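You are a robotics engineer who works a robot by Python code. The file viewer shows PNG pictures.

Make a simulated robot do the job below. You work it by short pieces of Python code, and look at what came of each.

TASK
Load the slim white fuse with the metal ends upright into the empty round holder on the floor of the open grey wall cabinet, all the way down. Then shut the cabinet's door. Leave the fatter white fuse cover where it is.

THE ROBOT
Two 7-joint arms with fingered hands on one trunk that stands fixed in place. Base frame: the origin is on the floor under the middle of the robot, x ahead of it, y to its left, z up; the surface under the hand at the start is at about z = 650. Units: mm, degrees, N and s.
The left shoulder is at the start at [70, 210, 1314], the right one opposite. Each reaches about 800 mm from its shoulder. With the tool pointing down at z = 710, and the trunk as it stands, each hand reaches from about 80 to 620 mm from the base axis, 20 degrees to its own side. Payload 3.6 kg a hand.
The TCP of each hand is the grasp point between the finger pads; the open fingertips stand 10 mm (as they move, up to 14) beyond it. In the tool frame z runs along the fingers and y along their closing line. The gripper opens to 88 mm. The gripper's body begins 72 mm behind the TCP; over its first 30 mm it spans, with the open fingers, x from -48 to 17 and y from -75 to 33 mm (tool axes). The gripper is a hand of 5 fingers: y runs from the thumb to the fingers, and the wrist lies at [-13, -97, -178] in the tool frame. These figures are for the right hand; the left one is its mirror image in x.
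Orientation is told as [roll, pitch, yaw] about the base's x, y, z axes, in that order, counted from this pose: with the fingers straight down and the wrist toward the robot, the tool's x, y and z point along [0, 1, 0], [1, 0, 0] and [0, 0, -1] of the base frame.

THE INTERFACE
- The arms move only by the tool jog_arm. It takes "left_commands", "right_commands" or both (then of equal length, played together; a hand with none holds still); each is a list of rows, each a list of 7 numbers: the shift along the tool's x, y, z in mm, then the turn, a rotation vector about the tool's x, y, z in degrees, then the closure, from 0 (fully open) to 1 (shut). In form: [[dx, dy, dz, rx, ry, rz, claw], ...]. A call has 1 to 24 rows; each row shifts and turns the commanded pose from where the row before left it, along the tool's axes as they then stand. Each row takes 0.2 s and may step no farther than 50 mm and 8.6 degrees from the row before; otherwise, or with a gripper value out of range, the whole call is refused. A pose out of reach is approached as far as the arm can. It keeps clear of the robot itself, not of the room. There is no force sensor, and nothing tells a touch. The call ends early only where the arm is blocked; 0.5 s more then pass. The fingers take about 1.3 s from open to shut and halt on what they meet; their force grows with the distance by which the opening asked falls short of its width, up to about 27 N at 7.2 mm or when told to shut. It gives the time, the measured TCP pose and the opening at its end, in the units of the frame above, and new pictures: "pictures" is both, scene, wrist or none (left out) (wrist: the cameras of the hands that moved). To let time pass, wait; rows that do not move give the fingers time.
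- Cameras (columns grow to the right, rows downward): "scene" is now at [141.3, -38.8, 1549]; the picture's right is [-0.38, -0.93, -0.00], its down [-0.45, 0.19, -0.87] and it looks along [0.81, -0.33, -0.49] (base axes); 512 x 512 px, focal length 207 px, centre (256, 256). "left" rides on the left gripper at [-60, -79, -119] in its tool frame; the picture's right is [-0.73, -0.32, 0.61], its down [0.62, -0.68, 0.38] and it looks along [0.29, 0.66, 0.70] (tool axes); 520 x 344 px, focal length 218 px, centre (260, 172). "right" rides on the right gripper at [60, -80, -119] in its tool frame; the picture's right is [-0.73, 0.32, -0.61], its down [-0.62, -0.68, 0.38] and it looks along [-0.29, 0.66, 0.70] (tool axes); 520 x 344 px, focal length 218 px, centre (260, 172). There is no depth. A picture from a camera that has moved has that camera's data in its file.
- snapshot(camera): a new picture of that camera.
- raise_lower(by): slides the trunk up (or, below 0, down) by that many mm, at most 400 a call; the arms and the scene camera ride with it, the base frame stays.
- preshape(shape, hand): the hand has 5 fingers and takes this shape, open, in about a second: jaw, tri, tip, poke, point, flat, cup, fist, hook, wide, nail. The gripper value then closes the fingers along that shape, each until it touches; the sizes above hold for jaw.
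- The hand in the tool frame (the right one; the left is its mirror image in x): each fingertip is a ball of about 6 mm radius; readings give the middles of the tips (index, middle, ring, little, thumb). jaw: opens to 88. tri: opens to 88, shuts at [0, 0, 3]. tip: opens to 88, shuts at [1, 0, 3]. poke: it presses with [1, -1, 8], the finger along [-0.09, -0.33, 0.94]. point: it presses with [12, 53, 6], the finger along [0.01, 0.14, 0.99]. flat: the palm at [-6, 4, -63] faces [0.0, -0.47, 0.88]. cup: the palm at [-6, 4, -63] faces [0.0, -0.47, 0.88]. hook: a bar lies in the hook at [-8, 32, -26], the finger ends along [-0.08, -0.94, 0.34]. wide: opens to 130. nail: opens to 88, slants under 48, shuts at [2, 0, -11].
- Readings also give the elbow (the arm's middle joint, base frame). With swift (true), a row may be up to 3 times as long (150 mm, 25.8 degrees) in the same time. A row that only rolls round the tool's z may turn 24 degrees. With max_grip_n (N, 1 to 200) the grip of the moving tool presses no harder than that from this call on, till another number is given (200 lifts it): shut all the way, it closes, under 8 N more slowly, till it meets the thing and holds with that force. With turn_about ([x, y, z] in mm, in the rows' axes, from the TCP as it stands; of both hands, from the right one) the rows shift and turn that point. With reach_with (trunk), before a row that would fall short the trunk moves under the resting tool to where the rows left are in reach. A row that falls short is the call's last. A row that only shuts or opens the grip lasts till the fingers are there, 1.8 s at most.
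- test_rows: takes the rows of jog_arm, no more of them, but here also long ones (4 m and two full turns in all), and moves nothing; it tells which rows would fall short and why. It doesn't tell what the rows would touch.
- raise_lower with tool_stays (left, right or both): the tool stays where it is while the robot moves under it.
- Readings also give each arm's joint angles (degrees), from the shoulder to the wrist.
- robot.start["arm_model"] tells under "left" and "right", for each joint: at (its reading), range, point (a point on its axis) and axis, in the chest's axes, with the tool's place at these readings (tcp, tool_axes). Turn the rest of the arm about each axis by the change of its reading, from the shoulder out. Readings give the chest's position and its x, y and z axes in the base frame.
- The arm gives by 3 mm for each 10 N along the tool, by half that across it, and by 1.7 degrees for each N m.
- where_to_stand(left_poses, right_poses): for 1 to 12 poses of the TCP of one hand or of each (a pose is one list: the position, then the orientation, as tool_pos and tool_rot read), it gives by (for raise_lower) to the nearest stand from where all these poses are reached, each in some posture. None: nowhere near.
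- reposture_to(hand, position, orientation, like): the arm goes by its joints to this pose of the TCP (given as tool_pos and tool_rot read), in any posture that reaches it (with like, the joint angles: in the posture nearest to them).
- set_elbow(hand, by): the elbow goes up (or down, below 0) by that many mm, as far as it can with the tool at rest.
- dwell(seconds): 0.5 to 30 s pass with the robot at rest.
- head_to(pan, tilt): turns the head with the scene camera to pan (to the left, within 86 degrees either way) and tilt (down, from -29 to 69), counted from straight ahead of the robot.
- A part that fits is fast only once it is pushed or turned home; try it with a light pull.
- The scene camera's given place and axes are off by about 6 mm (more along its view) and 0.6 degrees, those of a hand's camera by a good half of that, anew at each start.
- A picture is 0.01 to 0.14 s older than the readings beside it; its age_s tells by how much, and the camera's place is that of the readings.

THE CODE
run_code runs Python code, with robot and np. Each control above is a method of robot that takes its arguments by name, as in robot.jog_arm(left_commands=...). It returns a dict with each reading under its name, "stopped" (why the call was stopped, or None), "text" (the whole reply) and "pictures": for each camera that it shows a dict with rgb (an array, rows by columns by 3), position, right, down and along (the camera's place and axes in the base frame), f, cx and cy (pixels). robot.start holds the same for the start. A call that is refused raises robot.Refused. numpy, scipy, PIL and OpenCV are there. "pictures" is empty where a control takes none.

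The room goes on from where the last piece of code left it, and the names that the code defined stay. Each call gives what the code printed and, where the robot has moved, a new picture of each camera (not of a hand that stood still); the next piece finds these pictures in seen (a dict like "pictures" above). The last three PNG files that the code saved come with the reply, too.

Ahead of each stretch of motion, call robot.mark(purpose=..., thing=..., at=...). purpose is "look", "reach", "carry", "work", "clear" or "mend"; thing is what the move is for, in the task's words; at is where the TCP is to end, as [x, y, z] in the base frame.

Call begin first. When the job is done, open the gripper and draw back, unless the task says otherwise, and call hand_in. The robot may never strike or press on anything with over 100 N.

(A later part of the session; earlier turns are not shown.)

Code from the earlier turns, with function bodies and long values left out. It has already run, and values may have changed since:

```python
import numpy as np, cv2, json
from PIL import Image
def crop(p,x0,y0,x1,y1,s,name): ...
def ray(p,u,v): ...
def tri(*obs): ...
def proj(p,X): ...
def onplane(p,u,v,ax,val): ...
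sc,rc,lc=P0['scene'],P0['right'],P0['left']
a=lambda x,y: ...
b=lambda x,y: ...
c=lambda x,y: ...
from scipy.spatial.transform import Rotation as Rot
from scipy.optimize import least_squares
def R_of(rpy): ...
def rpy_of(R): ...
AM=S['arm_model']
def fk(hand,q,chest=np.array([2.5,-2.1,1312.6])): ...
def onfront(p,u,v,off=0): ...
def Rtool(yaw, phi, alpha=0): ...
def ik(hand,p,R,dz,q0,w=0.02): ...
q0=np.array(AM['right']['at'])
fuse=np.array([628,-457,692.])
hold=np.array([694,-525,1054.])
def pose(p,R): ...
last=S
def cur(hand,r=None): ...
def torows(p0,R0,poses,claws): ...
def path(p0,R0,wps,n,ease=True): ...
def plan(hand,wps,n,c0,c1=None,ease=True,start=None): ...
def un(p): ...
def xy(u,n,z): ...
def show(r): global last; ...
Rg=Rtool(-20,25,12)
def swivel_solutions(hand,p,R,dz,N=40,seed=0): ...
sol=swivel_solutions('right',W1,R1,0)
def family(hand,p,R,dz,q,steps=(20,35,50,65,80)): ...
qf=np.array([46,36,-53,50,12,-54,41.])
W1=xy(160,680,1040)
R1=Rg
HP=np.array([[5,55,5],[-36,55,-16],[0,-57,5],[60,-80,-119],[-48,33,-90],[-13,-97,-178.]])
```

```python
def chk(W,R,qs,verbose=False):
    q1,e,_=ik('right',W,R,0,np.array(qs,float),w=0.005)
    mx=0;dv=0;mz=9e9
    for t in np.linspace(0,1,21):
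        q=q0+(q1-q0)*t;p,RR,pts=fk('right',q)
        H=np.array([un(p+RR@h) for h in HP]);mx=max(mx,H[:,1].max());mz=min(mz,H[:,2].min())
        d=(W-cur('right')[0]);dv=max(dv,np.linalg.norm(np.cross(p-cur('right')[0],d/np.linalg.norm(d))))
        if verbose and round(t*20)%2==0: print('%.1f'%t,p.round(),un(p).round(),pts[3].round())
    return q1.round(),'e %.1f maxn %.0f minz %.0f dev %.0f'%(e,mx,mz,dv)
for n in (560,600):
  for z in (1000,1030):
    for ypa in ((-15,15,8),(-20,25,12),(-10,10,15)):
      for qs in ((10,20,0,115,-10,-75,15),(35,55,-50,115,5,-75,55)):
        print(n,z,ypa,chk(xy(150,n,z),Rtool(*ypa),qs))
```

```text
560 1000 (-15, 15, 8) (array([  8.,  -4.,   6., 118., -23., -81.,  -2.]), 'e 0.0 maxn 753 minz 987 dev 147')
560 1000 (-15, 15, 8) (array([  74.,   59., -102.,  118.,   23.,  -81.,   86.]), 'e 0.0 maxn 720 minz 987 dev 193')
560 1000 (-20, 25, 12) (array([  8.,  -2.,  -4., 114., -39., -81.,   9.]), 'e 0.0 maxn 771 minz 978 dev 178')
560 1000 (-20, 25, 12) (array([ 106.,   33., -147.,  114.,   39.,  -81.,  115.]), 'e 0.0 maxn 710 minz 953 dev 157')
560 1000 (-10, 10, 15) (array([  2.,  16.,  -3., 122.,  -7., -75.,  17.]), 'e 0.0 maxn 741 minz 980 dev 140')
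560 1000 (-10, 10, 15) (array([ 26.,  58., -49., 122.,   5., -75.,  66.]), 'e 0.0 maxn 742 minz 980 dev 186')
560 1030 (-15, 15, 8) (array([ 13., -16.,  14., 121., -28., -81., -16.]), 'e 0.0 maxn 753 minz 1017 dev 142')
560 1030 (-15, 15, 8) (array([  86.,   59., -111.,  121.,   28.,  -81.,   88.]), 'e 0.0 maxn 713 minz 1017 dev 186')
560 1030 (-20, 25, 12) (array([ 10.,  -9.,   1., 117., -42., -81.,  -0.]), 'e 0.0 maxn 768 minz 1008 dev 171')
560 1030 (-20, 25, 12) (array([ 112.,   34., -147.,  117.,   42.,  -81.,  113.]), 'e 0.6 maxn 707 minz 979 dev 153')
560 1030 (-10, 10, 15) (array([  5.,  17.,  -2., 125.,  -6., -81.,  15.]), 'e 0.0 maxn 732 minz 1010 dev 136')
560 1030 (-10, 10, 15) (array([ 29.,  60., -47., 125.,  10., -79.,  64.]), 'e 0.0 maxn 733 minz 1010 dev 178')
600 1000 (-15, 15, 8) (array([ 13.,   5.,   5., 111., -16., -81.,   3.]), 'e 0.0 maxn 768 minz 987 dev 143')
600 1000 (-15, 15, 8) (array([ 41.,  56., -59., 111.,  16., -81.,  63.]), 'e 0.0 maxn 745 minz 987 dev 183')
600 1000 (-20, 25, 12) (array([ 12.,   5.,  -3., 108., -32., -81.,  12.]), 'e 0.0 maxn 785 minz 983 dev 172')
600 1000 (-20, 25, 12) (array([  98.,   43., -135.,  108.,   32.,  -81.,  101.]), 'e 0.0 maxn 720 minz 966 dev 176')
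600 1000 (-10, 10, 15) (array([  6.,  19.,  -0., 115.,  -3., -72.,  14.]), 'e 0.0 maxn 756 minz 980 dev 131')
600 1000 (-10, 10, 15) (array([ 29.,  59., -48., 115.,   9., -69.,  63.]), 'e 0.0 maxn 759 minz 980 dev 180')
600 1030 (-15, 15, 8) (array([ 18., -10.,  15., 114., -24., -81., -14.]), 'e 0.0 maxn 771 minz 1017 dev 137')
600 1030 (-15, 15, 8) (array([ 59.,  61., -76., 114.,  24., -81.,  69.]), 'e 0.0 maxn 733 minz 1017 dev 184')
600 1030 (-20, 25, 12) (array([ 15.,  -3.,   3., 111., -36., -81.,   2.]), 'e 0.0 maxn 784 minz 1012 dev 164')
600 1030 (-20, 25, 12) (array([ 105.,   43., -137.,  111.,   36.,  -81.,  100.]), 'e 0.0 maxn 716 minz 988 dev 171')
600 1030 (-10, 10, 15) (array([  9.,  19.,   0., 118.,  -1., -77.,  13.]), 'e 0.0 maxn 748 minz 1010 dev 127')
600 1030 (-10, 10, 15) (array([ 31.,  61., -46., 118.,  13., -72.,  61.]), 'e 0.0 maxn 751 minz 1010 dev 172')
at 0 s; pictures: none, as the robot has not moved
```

```python
W1=xy(160,540,1020);R1=Rtool(-10,10,15)
q1,info=chk(W1,R1,(12,35,-15,125,0,-79,40),True);print(q1,info)
VIEWS=[]
robot.mark(purpose='reach',thing='slim white fuse',at=[628,-457,692])
r=robot.preshape(shape='tri',hand='right');print(r['right_fingertips'],r['right_width'])
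r=robot.reposture_to(hand='right',position=[float(x) for x in W1],orientation=[float(x) for x in rpy_of(R1)],like=[float(x) for x in q1]);show(r)
def snap(cam):
    s=robot.snapshot(camera=cam);return s['pictures'][cam]
V1={k:snap(k) for k in ('scene','right','left')}
```

```text
0.0 [ 373. -449. 1474.] [ -54.  581. 1474.] [  19. -439. 1513.]
0.1 [ 394. -484. 1397.] [ -64.  621. 1397.] [  43. -475. 1469.]
0.2 [ 414. -503. 1319.] [ -63.  648. 1319.] [  66. -500. 1418.]
0.3 [ 432. -507. 1245.] [ -53.  664. 1245.] [  86. -514. 1362.]
0.4 [ 449. -495. 1177.] [ -33.  667. 1177.] [ 103. -516. 1303.]
0.5 [ 464. -471. 1118.] [  -5.  661. 1118.] [ 117. -507. 1244.]
0.6 [ 477. -436. 1070.] [  29.  646. 1070.] [ 125. -486. 1187.]
0.7 [ 488. -394. 1037.] [  67.  623. 1037.] [ 129. -454. 1135.]
0.8 [ 495. -349. 1017.] [ 104.  596. 1017.] [ 129. -413. 1089.]
0.9 [ 498. -305. 1013.] [ 136.  568. 1013.] [ 125. -364. 1052.]
1.0 [ 495. -269. 1020.] [ 160.  540. 1020.] [ 118. -310. 1025.]
[  4.  20.  -8. 125.  -8. -81.  22.] e 0.0 maxn 731 minz 998 dev 153
[[7.3, 50.2, 1.8], [-6.8, 49.9, 3.3], [-21.2, -6.8, -41.8], [-30.8, -8.2, -45.9], [0.2, -50.0, 0.7]] 86.2
stopped None
time 5.0
left_tool_pos [407.2, -62.6, 1368.0]
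left_tool_rot [0.1, 0.2, 0.1]
left_width 87.7
left_shape jaw
left_fingertips [[-4.9, 49.5, 1.6], [8.9, 50.1, 2.4], [23.3, 50.3, 0.2], [35.9, 48.6, -16.1], [-0.1, -50.0, 1.2]]
left_joint angles [143.5, 10.7, -99.3, 102.1, 104.8, -80.9, 88.8]
left_elbow [255.0, 237.5, 1559.9]
right_tool_pos [495.0, -268.9, 1021.2]
right_tool_rot [-10.0, -15.1, -9.8]
right_width 86.2
right_shape tri
right_fingertips [[7.3, 50.2, 1.8], [-6.8, 49.9, 3.3], [-21.0, -6.1, -46.7], [-30.8, -7.3, -51.7], [0.2, -50.0, 0.7]]
right_joint angles [3.1, 17.9, -7.0, 125.9, -8.6, -80.6, 19.7]
right_elbow [113.9, -302.1, 1021.2]
trunk travel left (down, up) [-850.0, 90.0]
chest position [3.1, -0.6, 1313.8]
chest axes [[1.0, 0.0, -0.002], [0.0, 1.0, 0.0006], [0.002, -0.0006, 1.0]]
head pan, tilt [-22.3, 29.0]
at 5 s; pictures: scene, right
```

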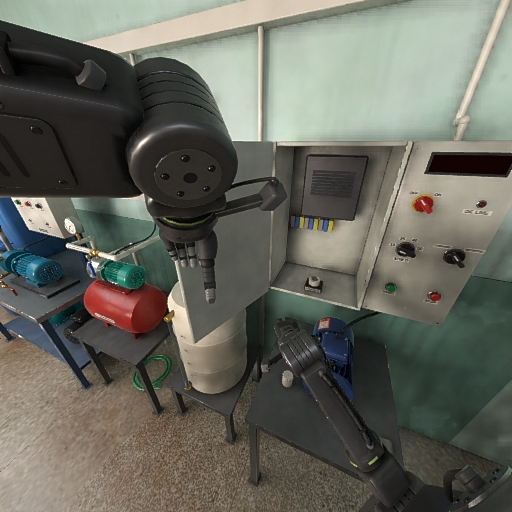

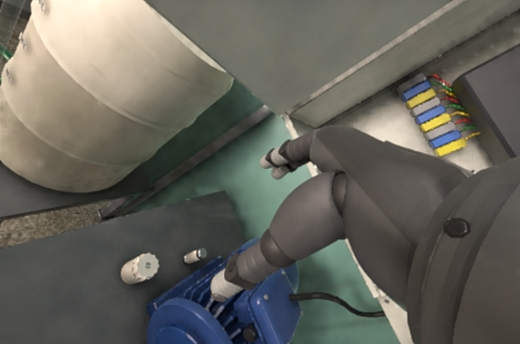

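```python
r=robot.raise_lower(by=-200);show(r)
V2={k:snap(k) for k in ('scene','right','left')}
crop(V1['right'],100,190,300,344,5,'a.png')
crop(V2['right'],60,120,320,344,4,'b.png')
crop(V2['scene'],260,190,400,310,7,'c.png')
```

```text
stopped None
time 7.8
left_tool_pos [406.3, -63.1, 1168.6]
left_tool_rot [0.1, 0.2, 0.1]
left_width 87.7
left_shape jaw
left_fingertips [[-4.9, 49.5, 1.6], [8.9, 50.1, 2.4], [23.3, 50.3, 0.2], [35.9, 48.6, -16.1], [-0.1, -50.0, 1.2]]
left_joint angles [143.4, 10.7, -99.2, 102.0, 104.8, -81.1, 88.8]
left_elbow [256.1, 240.9, 1359.6]
right_tool_pos [493.5, -269.2, 821.5]
right_tool_rot [-10.0, -15.1, -9.8]
right_width 86.2
right_shape tri
right_fingertips [[7.3, 50.2, 1.8], [-6.8, 49.9, 3.3], [-21.0, -6.1, -46.7], [-30.8, -7.3, -51.7], [0.2, -50.0, 0.7]]
right_joint angles [3.0, 17.7, -6.8, 126.0, -8.5, -80.5, 19.5]
right_elbow [114.3, -300.0, 826.2]
trunk travel left (down, up) [-650.0, 290.0]
chest position [3.6, -0.8, 1115.6]
chest axes [[1.0, 0.0, -0.0024], [0.0, 1.0, 0.0008], [0.0024, -0.0008, 1.0]]
head pan, tilt [-22.3, 29.0]
at 8 s; pictures: scene, right, left, a.png, b.png, c.png
```

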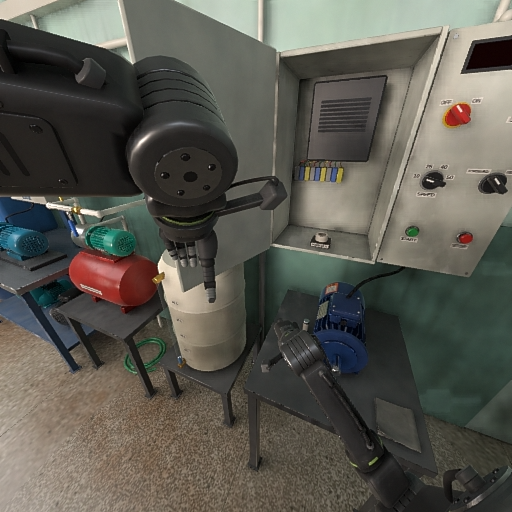

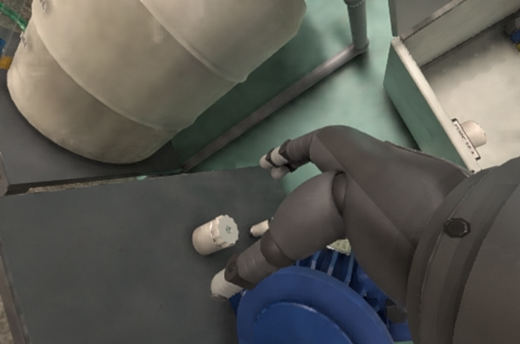

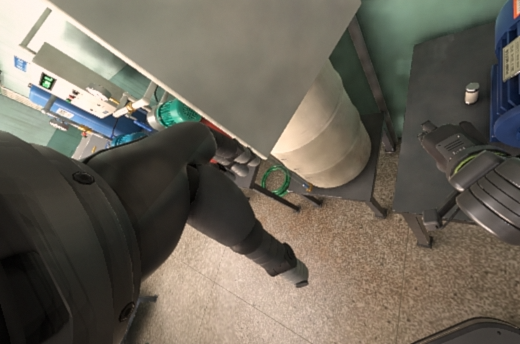

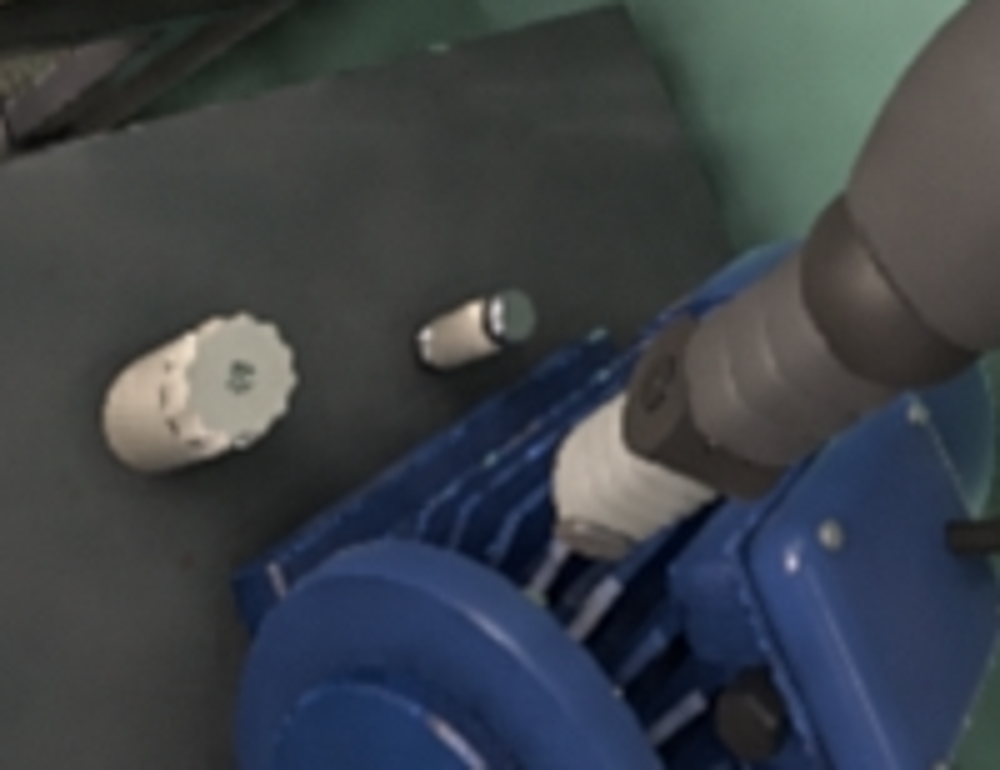

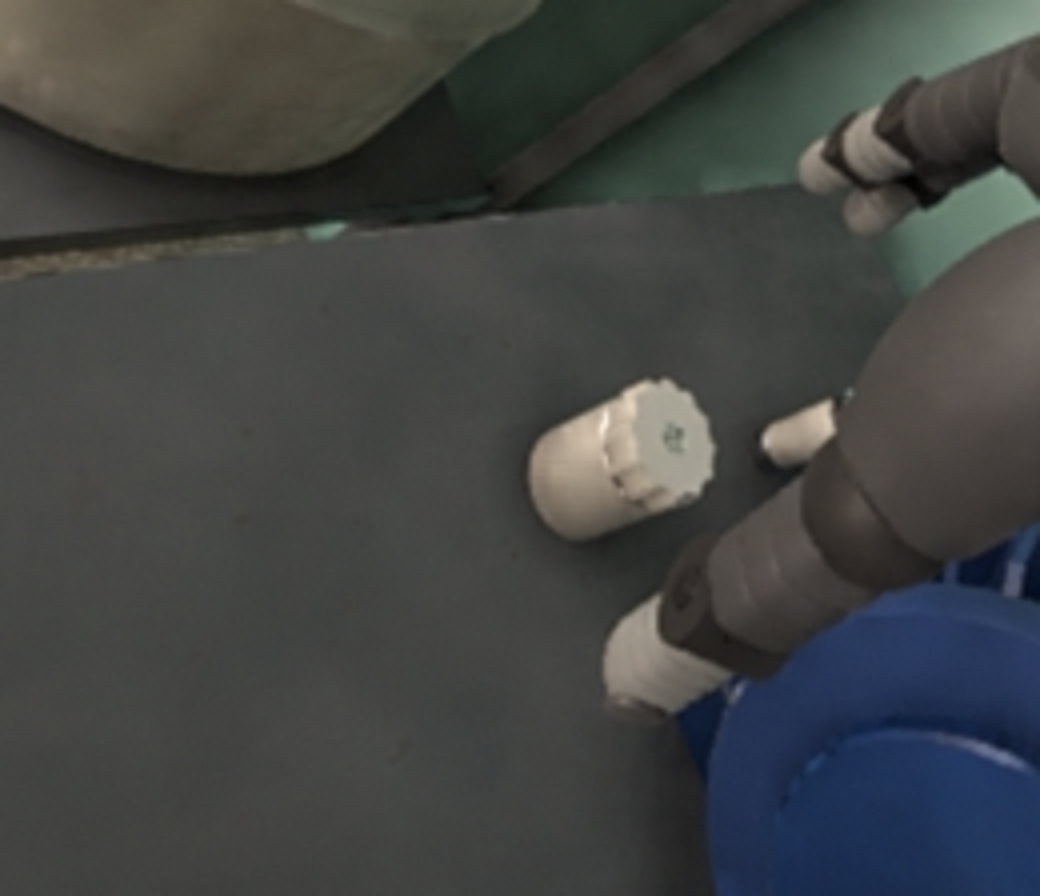

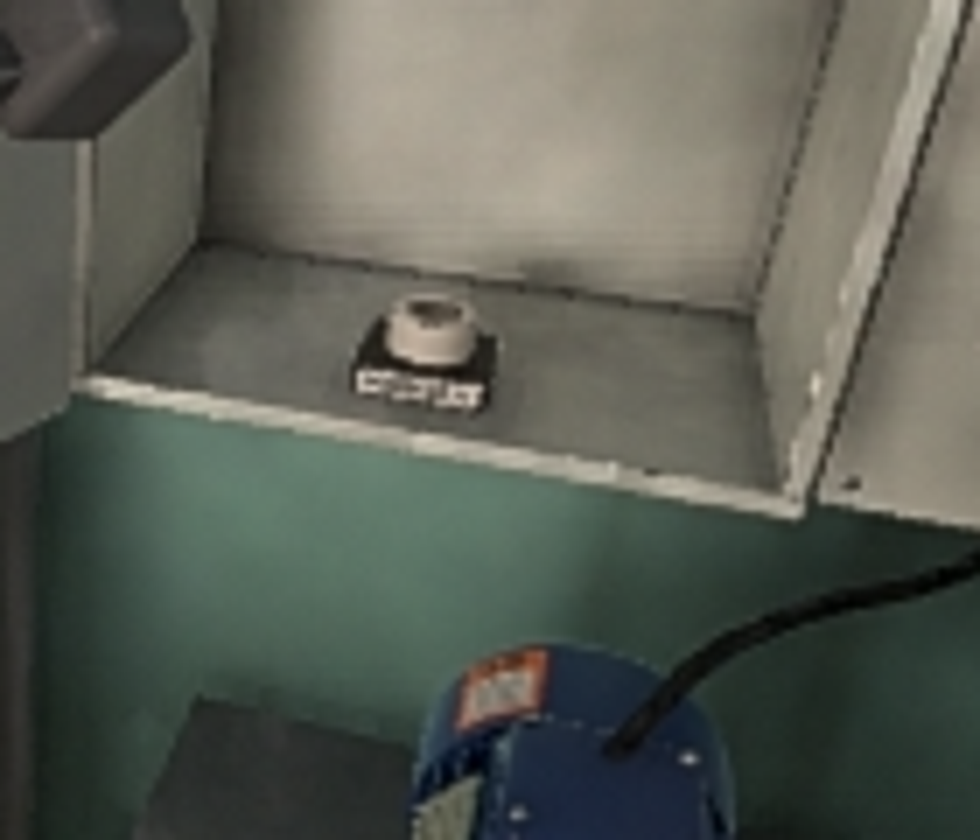

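```python
crop(V2['left'],430,20,520,150,8,'a.png')
crop(V2['right'],370,20,520,190,6,'b.png')
crop(V2['scene'],280,270,380,380,9,'c.png')
```

```text
at 8 s; pictures: a.png, b.png, c.png
```

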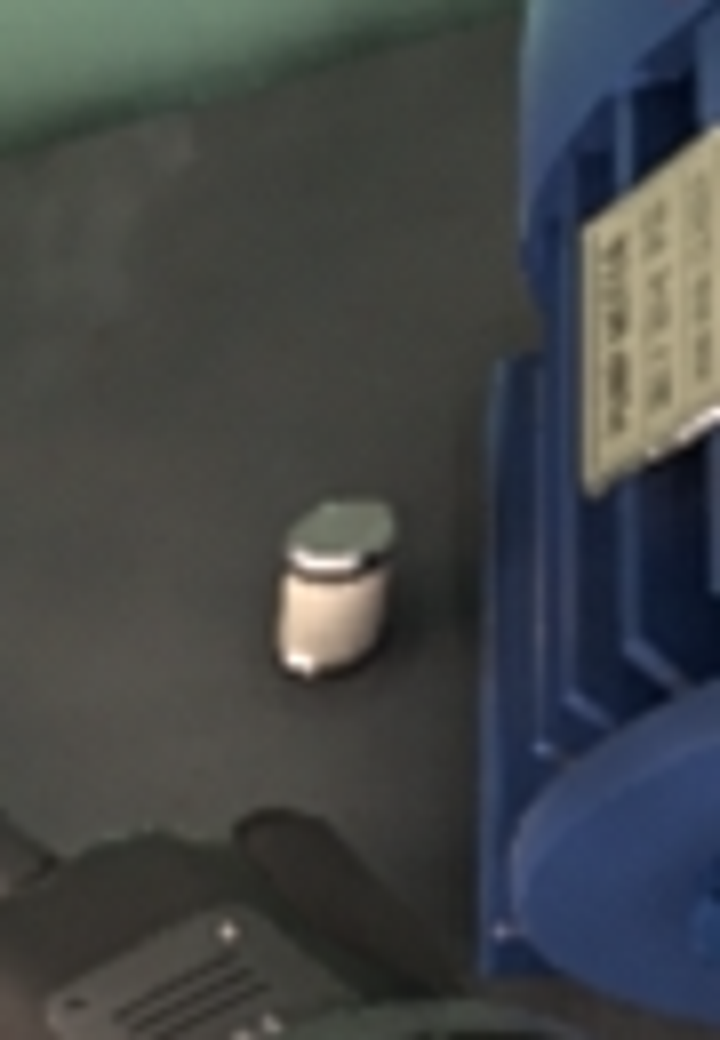

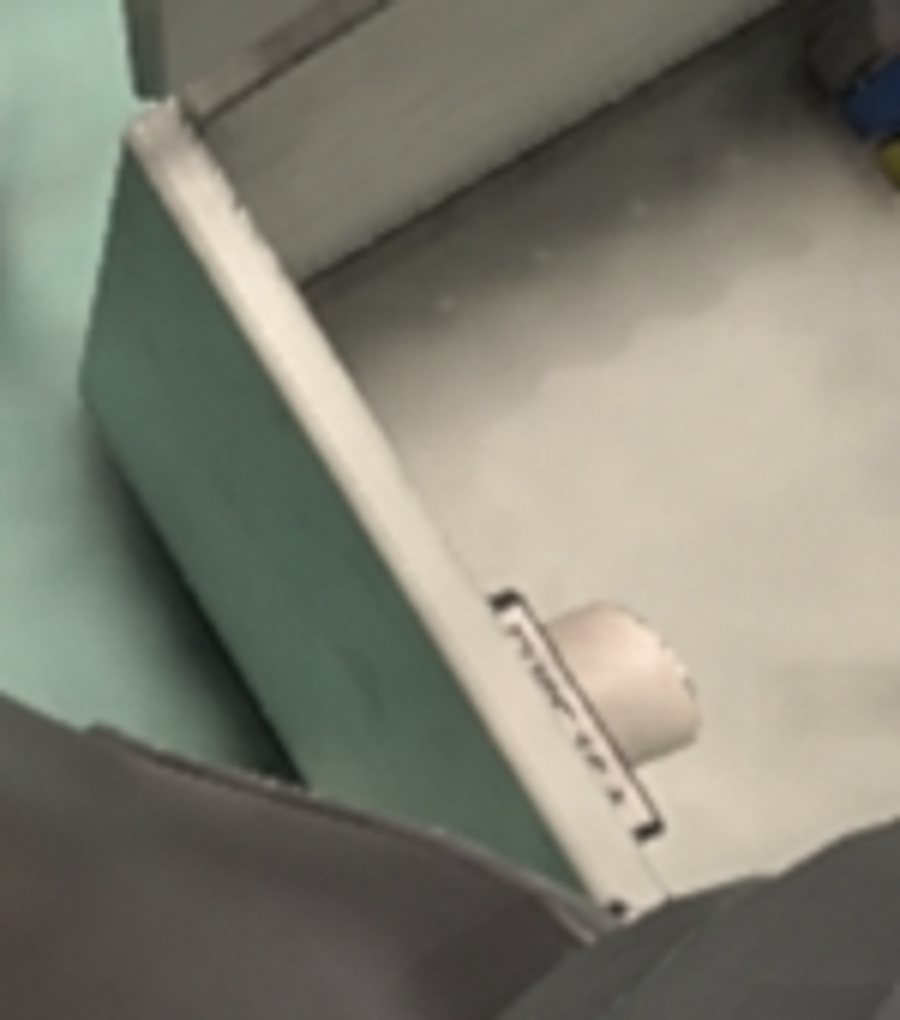

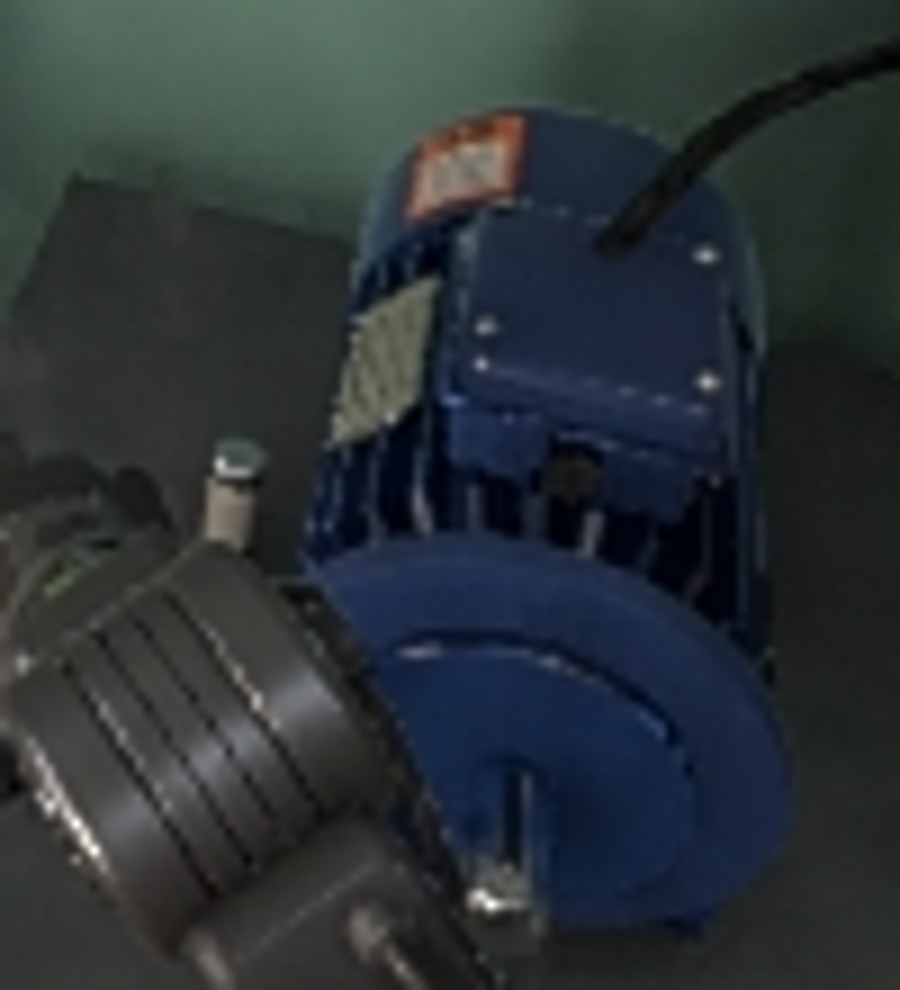

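```python
OBS=[]  # name, camname, pic, u, v, sigma
def ob(name,cam,pic,u,v,s=0.5): OBS.append((name,cam,pic,u,v,s))
def cr(cam,pic,x0,y0,s): return lambda name,x,y,sg=0.5: ob(name,cam,pic,x0+x/s,y0+y/s,sg)
A0=cr('scene',sc,230,240,5);B0_=cr('right',rc,80,130,5);C0=cr('left',lc,360,0,5)
R1_=cr('right',V1['right'],100,190,5);R2_=cr('right',V2['right'],60,120,4);S2=cr('scene',V2['scene'],260,190,7)
L2=cr('left',V2['left'],430,20,8);R2b=cr('right',V2['right'],370,20,6);S2b=cr('scene',V2['scene'],280,270,9)
A0('ft',355,567);B0_('ft',409,408);C0('ft',539,652);R1_('ft',515,316);L2('ft',343,527);S2b('ft',240,455)
A0('ct',288,676);B0_('ct',229,394);C0('ct',459,838);R1_('ct',242,378);R2_('ct',674,437)
A0('ht',422,192);B0_('ht',738,240);S2('ht',433,313);R2b('ht',655,670,2)
A0('s1',468,540);B0_('s1',372,488);R1_('s1',831,535);S2b('s1',486,325)
A0('s2',578,497);B0_('s2',515,578);S2b('s2',705,255)
A0('s3',576,574);B0_('s3',392,610);S2b('s3',707,381)
B0_('s4',492,464);R1_('s4',917,412)
A0('p1',402,578,1);C0('p1',648,668,1);L2('p1',590,497,1);S2b('p1',330,447,1)
C0('p2',650,535,1);L2('p2',583,228,1);S2b('p2',355,318,1)
A0('tb',279,385,1);C0('tb',298,428,1);R1_('tb',622,5,1);S2b('tb',75,177,1)
R1_('f1',232,575,1);L2('f1',480,975,1);C0('f1',606,872,1)
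R1_('f2',598,328,1);L2('f2',495,360,1)
A0('cbl',197,242,1);C0('cbl',108,345,1);R2b('cbl',127,135,1);S2('cbl',75,392,1)
A0('cbr',648,352,1);B0_('cbr',674,570,1);S2('cbr',803,520,1)
R2b('bl',515,590,1);S2('bl',353,365,1);A0('bl',373,228,1);C0('bl',477,143,1)
R2b('br',663,828,1);S2('br',488,388,1);A0('br',455,248,1);C0('br',706,80,1)
TOOLOBS=[]
def corr(pic,x):
    M=np.array([pic['right'],pic['down'],pic['along']]).T
    U,_,Vt=np.linalg.svd(M);M=U@Vt
    M2=M@Rot.from_rotvec(x[3:6],degrees=True).as_matrix()
    return dict(rgb=pic['rgb'],position=pic['position']+M@x[:3],right=M2[:,0],down=M2[:,1],along=M2[:,2],f=pic['f'],cx=pic['cx'],cy=pic['cy'])
CAMS=['scene','right','left'];SIG={'scene':[4,4,7,.45,.45,.45],'right':[2.2,2.2,3.5,.3,.3,.3],'left':[2.2,2.2,3.5,.3,.3,.3]}
def BA(verbose=True):
    global CX,PT
    names=sorted({o[0] for o in OBS})
    X0=np.array([tri(*[(o[2],o[3],o[4]) for o in OBS if o[0]==n])[0] for n in names])
    def f(x):
        cx={c:x[6*i:6*i+6] for i,c in enumerate(CAMS)};X=x[18:].reshape(-1,3);cache={}
        res=[cx[c]/SIG[c] for c in CAMS]
        for n,c,p,u,v,s in OBS:
            if id(p) not in cache: cache[id(p)]=corr(p,cx[c])
            res.append((proj(cache[id(p)],X[names.index(n)])-[u,v])/s)
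        for Xw,c,p,u,v,s in TOOLOBS: res.append((proj(corr(p,cx[c]),Xw)-[u,v])/s)
        return np.concatenate(res)
    r=least_squares(f,np.r_[np.zeros(18),X0.ravel()],loss='soft_l1',f_scale=1.5)
    CX={c:r.x[6*i:6*i+6] for i,c in enumerate(CAMS)};PT=dict(zip(names,r.x[18:].reshape(-1,3)))
    sd=np.sqrt(np.diag(np.linalg.inv(r.jac.T@r.jac)))
    if verbose:
        print(CX)
        for i,n in enumerate(names): print(n,PT[n].round(1),'un',un(PT[n]).round(1),'sd',sd[18+3*i:21+3*i].round(1))
        e=r.fun[18:].reshape(-1,2)
        for o,ee in zip(OBS+TOOLOBS,e):
            if np.linalg.norm(ee)>1.8: print('  res',o[0],o[1],(ee*o[5]).round(1))
BA()
```

```text
{'scene': array([0.832, 1.983, 2.083, 0.387, 0.061, 0.093]), 'right': array([ 0.75 , -1.093, -0.705,  0.099,  0.309, -0.111]), 'left': array([ 0.321,  0.338, -2.729,  0.066,  0.192,  0.281])}
bl [ 699.6 -482.7 1028.5] un [ 153.4  836.  1028.5] sd [3.2 3.3 2.2]
br [ 651.3 -528.  1027.8] un [  87.2  833.9 1027.8] sd [3.  3.4 2.3]
cbl [ 775.1 -357.4 1001.7] un [ 295.3  800.8 1001.7] sd [3.7 3.1 2.2]
cbr [ 525.  -609.1 1003.4] un [ -59.4  801.9 1003.4] sd [4.  4.9 5.5]
ct [ 568.2 -355.8  701.1] un [150.2 653.4 701.1] sd [2.8 3.1 2.9]
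f1 [ 522.3 -401.3  655.7] un [ 85.5 653.1 655.7] sd [ 5.9  9.  19.1]
f2 [ 670.6 -551.7  663.5] un [ 84.1 864.4 663.5] sd [14.7 19.  25.2]
ft [ 627.1 -459.   715.1] un [118.8 768.  715.1] sd [3.1 3.6 3.8]
ht [ 699.4 -529.  1052.8] un [ 120.4  868.6 1052.8] sd [2.8 3.  2.7]
p1 [ 560.1 -446.9  786.3] un [ 80.1 712.1 786.3] sd [ 5.7  7.  10.7]
p2 [ 615.3 -500.9  790.5] un [ 80.9 789.3 790.5] sd [ 6.7  8.1 10.8]
s1 [ 509.2 -456.4  891.8] un [ 37.3 682.7 891.8] sd [2.5 3.1 2.4]
s2 [ 509.7 -559.2  889.7] un [-35.  755.8 889.7] sd [3.  3.4 3.8]
s3 [ 458.3 -507.   892.4] un [-34.5 682.6 892.4] sd [2.8 3.2 3.5]
s4 [ 560.3 -507.2  891.9] un [ 37.5 754.9 891.9] sd [2.5 3.4 2.5]
tb [ 901.1 -539.   650.2] un [ 256.  1018.3  650.2] sd [13.7 10.2 14.5]
at 8 s; pictures: none, as the robot has not moved
```

```python
HAND={'little pip':([-44,35,-30],0),'little dip':([-40,5,-30],0),'ring':([-28,25,-22],0),'palm a':([-48,33,-72],0),'palm b':([-48,-20,-85],0),'palm c':([-48,-75,-102],0),
 'mid tip':([-7,28,3],6),'mid pip':([-9,45,-35],9),'thumb':([0,-28,2],7),'thumb2':([3,-45,-30],12),'flange':([-13,-65,-135],42),'wrist':([-13,-97,-178],55),'cam':([60,-80,-119],28)}
def clear(p,R):
    out={}
    for k,(h,rad) in HAND.items():
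        w=un(p+R@np.array(h,float))
        d=np.hypot(w[0]-1,w[2]-760)-(100 if w[1]<650 else 88)
        db=np.linalg.norm(np.maximum(np.abs(w-[1,719,850])-[48,48,44],0))
        dc=np.linalg.norm([max(np.hypot(w[0]-150,w[1]-653)-24,0),max(w[2]-702,0)])
        out[k]=int(min(d,db,dc)-rad)
    return out
G=np.array([627,-459,703.])
for ypa in ((-20,25,12),(-20,20,14),(-30,20,14),(-40,20,14),(-30,25,12),(-40,25,12),(-30,30,10),(-30,15,15)):
    print(ypa,clear(G,Rtool(*ypa)))
```

```text
(-20, 25, 12) {'little pip': 15, 'little dip': 7, 'ring': 24, 'palm a': 28, 'palm b': 12, 'palm c': -2, 'mid tip': 38, 'mid pip': 42, 'thumb': 28, 'thumb2': 18, 'flange': 2, 'wrist': -6, 'cam': 37}
(-20, 20, 14) {'little pip': 11, 'little dip': 4, 'ring': 22, 'palm a': 21, 'palm b': 2, 'palm c': -13, 'mid tip': 38, 'mid pip': 39, 'thumb': 29, 'thumb2': 16, 'flange': -8, 'wrist': -19, 'cam': 36}
(-30, 20, 14) {'little pip': 6, 'little dip': 3, 'ring': 18, 'palm a': 18, 'palm b': 8, 'palm c': 0, 'mid tip': 33, 'mid pip': 33, 'thumb': 33, 'thumb2': 24, 'flange': 7, 'wrist': 0, 'cam': 43}
(-40, 20, 14) {'little pip': 1, 'little dip': 3, 'ring': 14, 'palm a': 15, 'palm b': 15, 'palm c': 16, 'mid tip': 29, 'mid pip': 27, 'thumb': 37, 'thumb2': 33, 'flange': 23, 'wrist': 21, 'cam': 49}
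(-30, 25, 12) {'little pip': 10, 'little dip': 6, 'ring': 20, 'palm a': 25, 'palm b': 17, 'palm c': 11, 'mid tip': 34, 'mid pip': 37, 'thumb': 32, 'thumb2': 26, 'flange': 18, 'wrist': 14, 'cam': 40}
(-40, 25, 12) {'little pip': 4, 'little dip': 6, 'ring': 17, 'palm a': 23, 'palm b': 24, 'palm c': 27, 'mid tip': 29, 'mid pip': 31, 'thumb': 36, 'thumb2': 34, 'flange': 34, 'wrist': 35, 'cam': 49}
(-30, 30, 10) {'little pip': 14, 'little dip': 10, 'ring': 23, 'palm a': 33, 'palm b': 26, 'palm c': 22, 'mid tip': 34, 'mid pip': 40, 'thumb': 31, 'thumb2': 28, 'flange': 29, 'wrist': 26, 'cam': 37}
(-30, 15, 15) {'little pip': 2, 'little dip': 0, 'ring': 16, 'palm a': 10, 'palm b': 0, 'palm c': -9, 'mid tip': 34, 'mid pip': 30, 'thumb': 33, 'thumb2': 22, 'flange': -3, 'wrist': -11, 'cam': 48}
at 8 s; pictures: none, as the robot has not moved
```

```python
Rg=Rtool(-33,30,10);print(clear(G,Rg))
PRE=G-Rg[:,2]*65
rows=plan('right',[(xy(172,665,805),Rtool(-24,23,12)),(PRE,Rg)],10,0,0.40)
full=rows+plan('right',[(G,Rg)],4,.4,start=(PRE,Rg))
t=robot.test_rows(right_commands=full);print(t['text'])
p,R=cur('right')
for row in full:
    p=p+R@row[:3];R=R@Rot.from_rotvec(row[3:6],degrees=True).as_matrix();cl=clear(p,R);k=min(cl,key=cl.get);print(un(p).round(),k,cl[k])
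if 'fall short' not in t['text']:
    r=robot.jog_arm(right_commands=rows,pictures='both');show(r);V3=r['pictures']
    crop(V3['right'],160,130,340,310,5,'a.png')
```

```text
{'little pip': 12, 'little dip': 10, 'ring': 22, 'palm a': 32, 'palm b': 28, 'palm c': 27, 'mid tip': 32, 'mid pip': 39, 'thumb': 33, 'thumb2': 31, 'flange': 33, 'wrist': 33, 'cam': 40}
max step 30.0 mm 5.0 deg
max step 27.1 mm 0.0 deg
every row is in reach
right fingertips at the last pose, as now bent (base frame): [[671.0, -482.0, 704.0], [664.0, -492.0, 710.0], [618.0, -447.0, 749.0], [613.0, -450.0, 759.0], [586.0, -432.0, 691.0]]
[160. 547. 821.] thumb 45
[164. 569. 820.] thumb 50
[169. 599. 818.] thumb 55
[172. 628. 814.] thumb 58
[173. 656. 808.] thumb 58
[170. 682. 798.] thumb2 63
[164. 708. 786.] thumb 60
[156. 732. 771.] thumb 52
[150. 747. 762.] thumb 47
[149. 752. 758.] thumb 46
[144. 754. 751.] little dip 40
[132. 761. 728.] little dip 24
[122. 766. 709.] little dip 13
[119. 768. 703.] little dip 10
stopped None
time 10.4
left_tool_pos [405.7, -61.8, 1169.6]
left_tool_rot [0.1, 0.1, 0.1]
left_width 87.7
left_shape jaw
left_fingertips [[-4.9, 49.5, 1.6], [8.9, 50.1, 2.4], [23.3, 50.3, 0.2], [35.9, 48.6, -16.1], [-0.1, -50.0, 1.2]]
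left_joint angles [143.5, 10.8, -99.1, 102.1, 104.8, -81.1, 88.9]
left_elbow [255.6, 241.0, 1361.8]
right_tool_pos [637.8, -426.0, 756.3]
right_tool_rot [-30.0, -9.8, -33.5]
right_width 45.4
right_shape tri
right_fingertips [[7.4, 35.4, 4.1], [-7.3, 25.9, 2.1], [-21.3, -5.5, -47.9], [-29.4, -7.1, -52.8], [1.2, -21.0, 1.7]]
right_joint angles [39.3, 11.6, -3.9, 56.2, -37.3, -69.0, 29.6]
right_elbow [284.0, -272.1, 903.3]
right joints allow a turn about the tool's z of [30.0, -80.0]
trunk travel left (down, up) [-650.0, 290.0]
chest position [4.0, -0.7, 1113.7]
chest axes [[1.0, 0.0, -0.0028], [0.0, 1.0, 0.0009], [0.0028, -0.0009, 1.0]]
head pan, tilt [-22.3, 29.0]
at 10 s; pictures: scene, right, a.png
```

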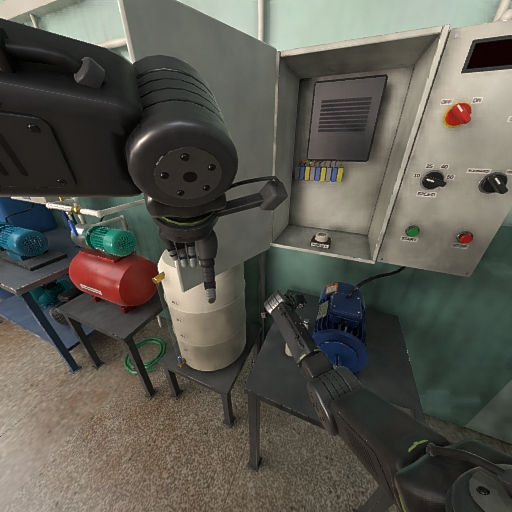

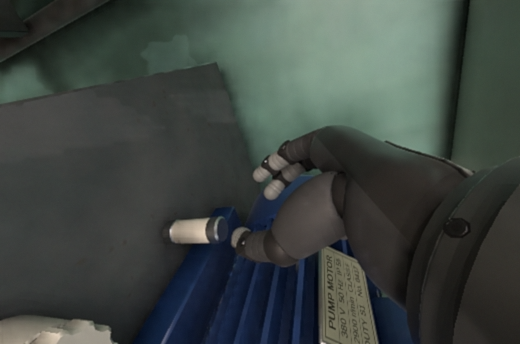

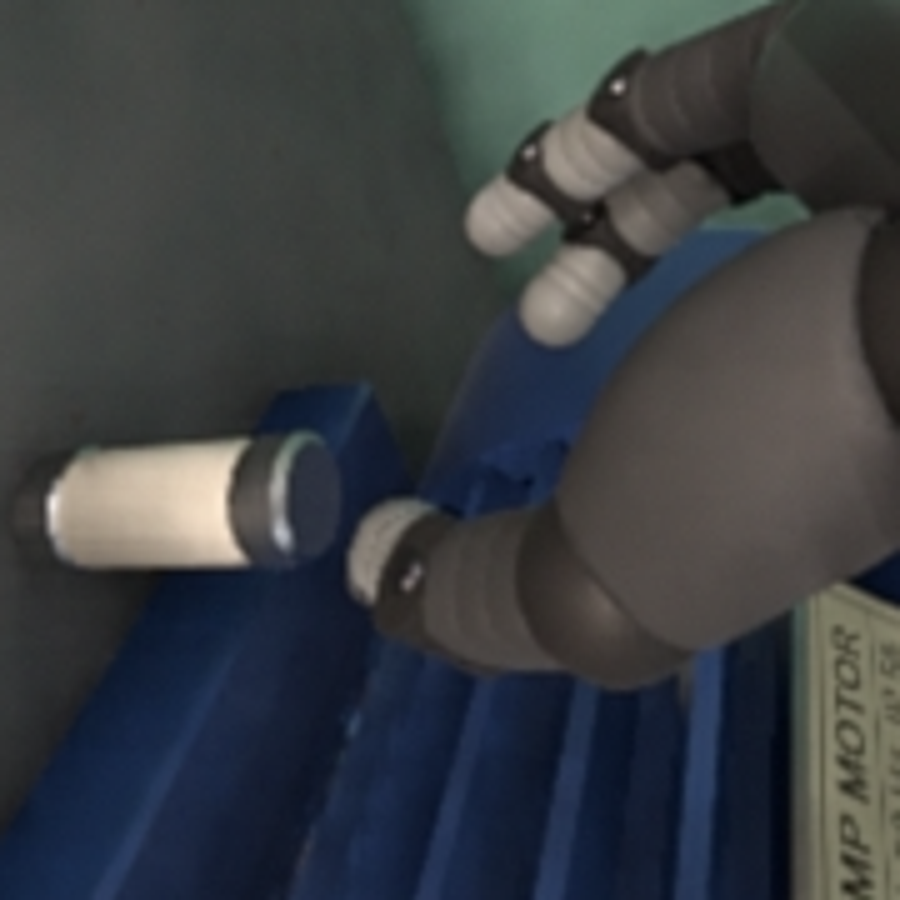

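```python
s=robot.snapshot(camera='right');print({k:v for k,v in s.items() if k not in('pictures','text')})
V3r=s['pictures']['right']
R3=cr('right',V3r,160,130,5)
R3('ft',304,494,0.4);R3('f2',363,382,1)
ob('tb','right',V3r,216.5,62.5,.7);ob('p2','right',V3r,321,247,.7)
BA()
def circ(c,r,ax=np.array([0,0,1.]),n=48):
    ax=np.array(ax,float);e1=np.cross(ax,[1,0,0.3]);e1/=np.linalg.norm(e1);e2=np.cross(ax,e1)
    return [np.array(c)+r*(np.cos(t)*e1+np.sin(t)*e2) for t in np.linspace(0,2*np.pi,n)]
def overlay(pic,cam,box,s,name,curves=(),balls=()):
    p=corr(pic,CX[cam]);x0,y0,x1,y1=box
    im=np.array(Image.fromarray(pic['rgb']).crop(box).resize(((x1-x0)*s,(y1-y0)*s),Image.BICUBIC))
    for cv in curves:
        pts=np.array([(proj(p,X)-[x0,y0])*s for X in cv]);cv2.polylines(im,[(pts*16).astype(np.int32)],False,(255,0,0),1,cv2.LINE_AA,4)
    for X,rad in balls:
        d=X-p['position'];d/=np.linalg.norm(d)
        pts=np.array([(proj(p,Y)-[x0,y0])*s for Y in circ(X,rad,d)]);cv2.polylines(im,[(pts*16).astype(np.int32)],False,(0,255,0),1,cv2.LINE_AA,4)
    Image.fromarray(im).save(name)
def tips(r=None,hand='right'):
    r=r or last;p,R=cur(hand,r);return [p+R@np.array(t) for t in r[hand+'_fingertips']]
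ft=PT['ft'];T=tips()
overlay(V3r,'right',(150,140,310,270),7,'a.png',[circ(ft,10),circ([ft[0],ft[1],650],10)],[(T[0],6),(T[1],6),(T[4],6)])
```

```text
{'stopped': None, 'taken': ''}
{'scene': array([1.148, 2.07 , 2.226, 0.378, 0.057, 0.104]), 'right': array([ 1.473, -1.679, -0.579,  0.017,  0.284, -0.072]), 'left': array([ 0.922,  0.602, -2.062,  0.102,  0.187,  0.323])}
bl [ 698.9 -482.3 1028.5] un [ 153.2  835.3 1028.5] sd [2.7 3.  2.2]
br [ 650.7 -527.5 1027.7] un [  87.1  833.1 1027.7] sd [2.6 3.  2.3]
cbl [ 774.3 -357.5 1001.7] un [ 294.7  800.2 1001.7] sd [3.2 2.9 2.2]
cbr [ 525.1 -609.7 1002.8] un [ -59.8  802.4 1002.8] sd [3.9 4.7 5.5]
ct [ 568.  -355.7  702. ] un [150.1 653.1 702. ] sd [2.4 2.5 2.6]
f1 [ 521.5 -400.1  658.3] un [ 85.8 651.7 658.3] sd [ 5.8  8.8 19. ]
f2 [ 660.6 -539.3  680.3] un [ 85.8 848.5 680.3] sd [2.4 3.6 3. ]
ft [ 630.  -462.1  709.1] un [118.7 772.2 709.1] sd [2.  2.2 2. ]
ht [ 699.4 -529.5 1052.7] un [ 120.2  868.9 1052.7] sd [2.6 2.8 2.7]
p1 [ 559.8 -446.5  786.2] un [ 80.1 711.6 786.2] sd [ 5.5  6.8 10.8]
p2 [ 610.7 -497.2  792.7] un [ 80.2 783.4 792.7] sd [2.2 2.4 2. ]
s1 [ 509.1 -456.6  892.1] un [ 37.2 682.8 892.1] sd [2.1 2.7 2.4]
s2 [ 509.7 -559.6  889.2] un [-35.3 756.1 889.2] sd [2.7 3.1 3.8]
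s3 [ 458.3 -507.3  892. ] un [-34.7 682.8 892. ] sd [2.5 2.9 3.5]
s4 [ 560.2 -507.5  892.2] un [ 37.3 755.  892.2] sd [2.2 3.1 2.5]
tb [ 898.4 -536.3  654.2] un [ 256.1 1014.5  654.2] sd [5.3 4.9 3.7]
at 11 s; pictures: a.png
```

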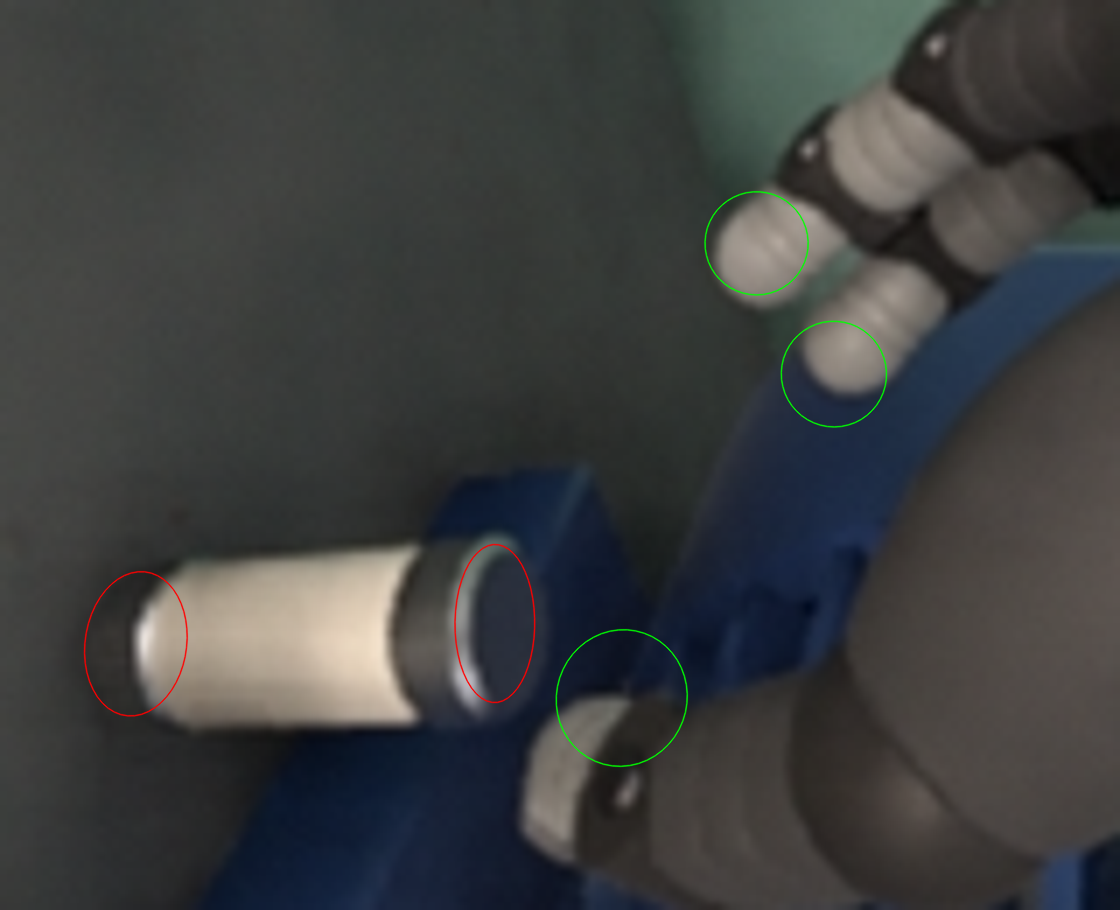

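```python
import re,ast
def tips_now():
    t=robot.test_rows(right_commands=[[0,0,0,0,0,0,0.4]]);
    m=re.search(r'right fingertips at the last pose.*?: (\[\[.*?\]\])',t['text']);return np.array(ast.literal_eval(m.group(1)))
T=tips_now();p,R=cur('right');print((T-p)@R)
print(V3r['position'],V3['right']['position'],p+R@[60,-80,-119])
overlay(V3r,'right',(150,140,310,270),7,'a.png',[circ(ft,11.5),circ(ft-[0,0,10],11.5),circ([ft[0],ft[1],660],11.5),circ([ft[0],ft[1],650],11.5)],[(T[0],6),(T[1],6),(T[4],6)])
overlay(V2['left'],'left',(450,70,500,120),16,'b.png',[circ(ft,11.5),circ([ft[0],ft[1],650],11.5)])
overlay(V1['right'],'right',(170,230,220,280),16,'c.png',[circ(ft,11.5),circ([ft[0],ft[1],650],11.5)])
```

```text
[[  6.725  31.557   2.763]
 [ -7.193  31.07    2.499]
 [-21.272  -6.29  -46.04 ]
 [-30.477  -7.235 -51.46 ]
 [ -0.495 -31.593   3.71 ]]
[ 622.  -283.   814.4] [ 621.9 -283.1  814.4] [ 623.213 -282.68   814.674]
at 11 s; pictures: scene, right, a.png, b.png, c.png
```

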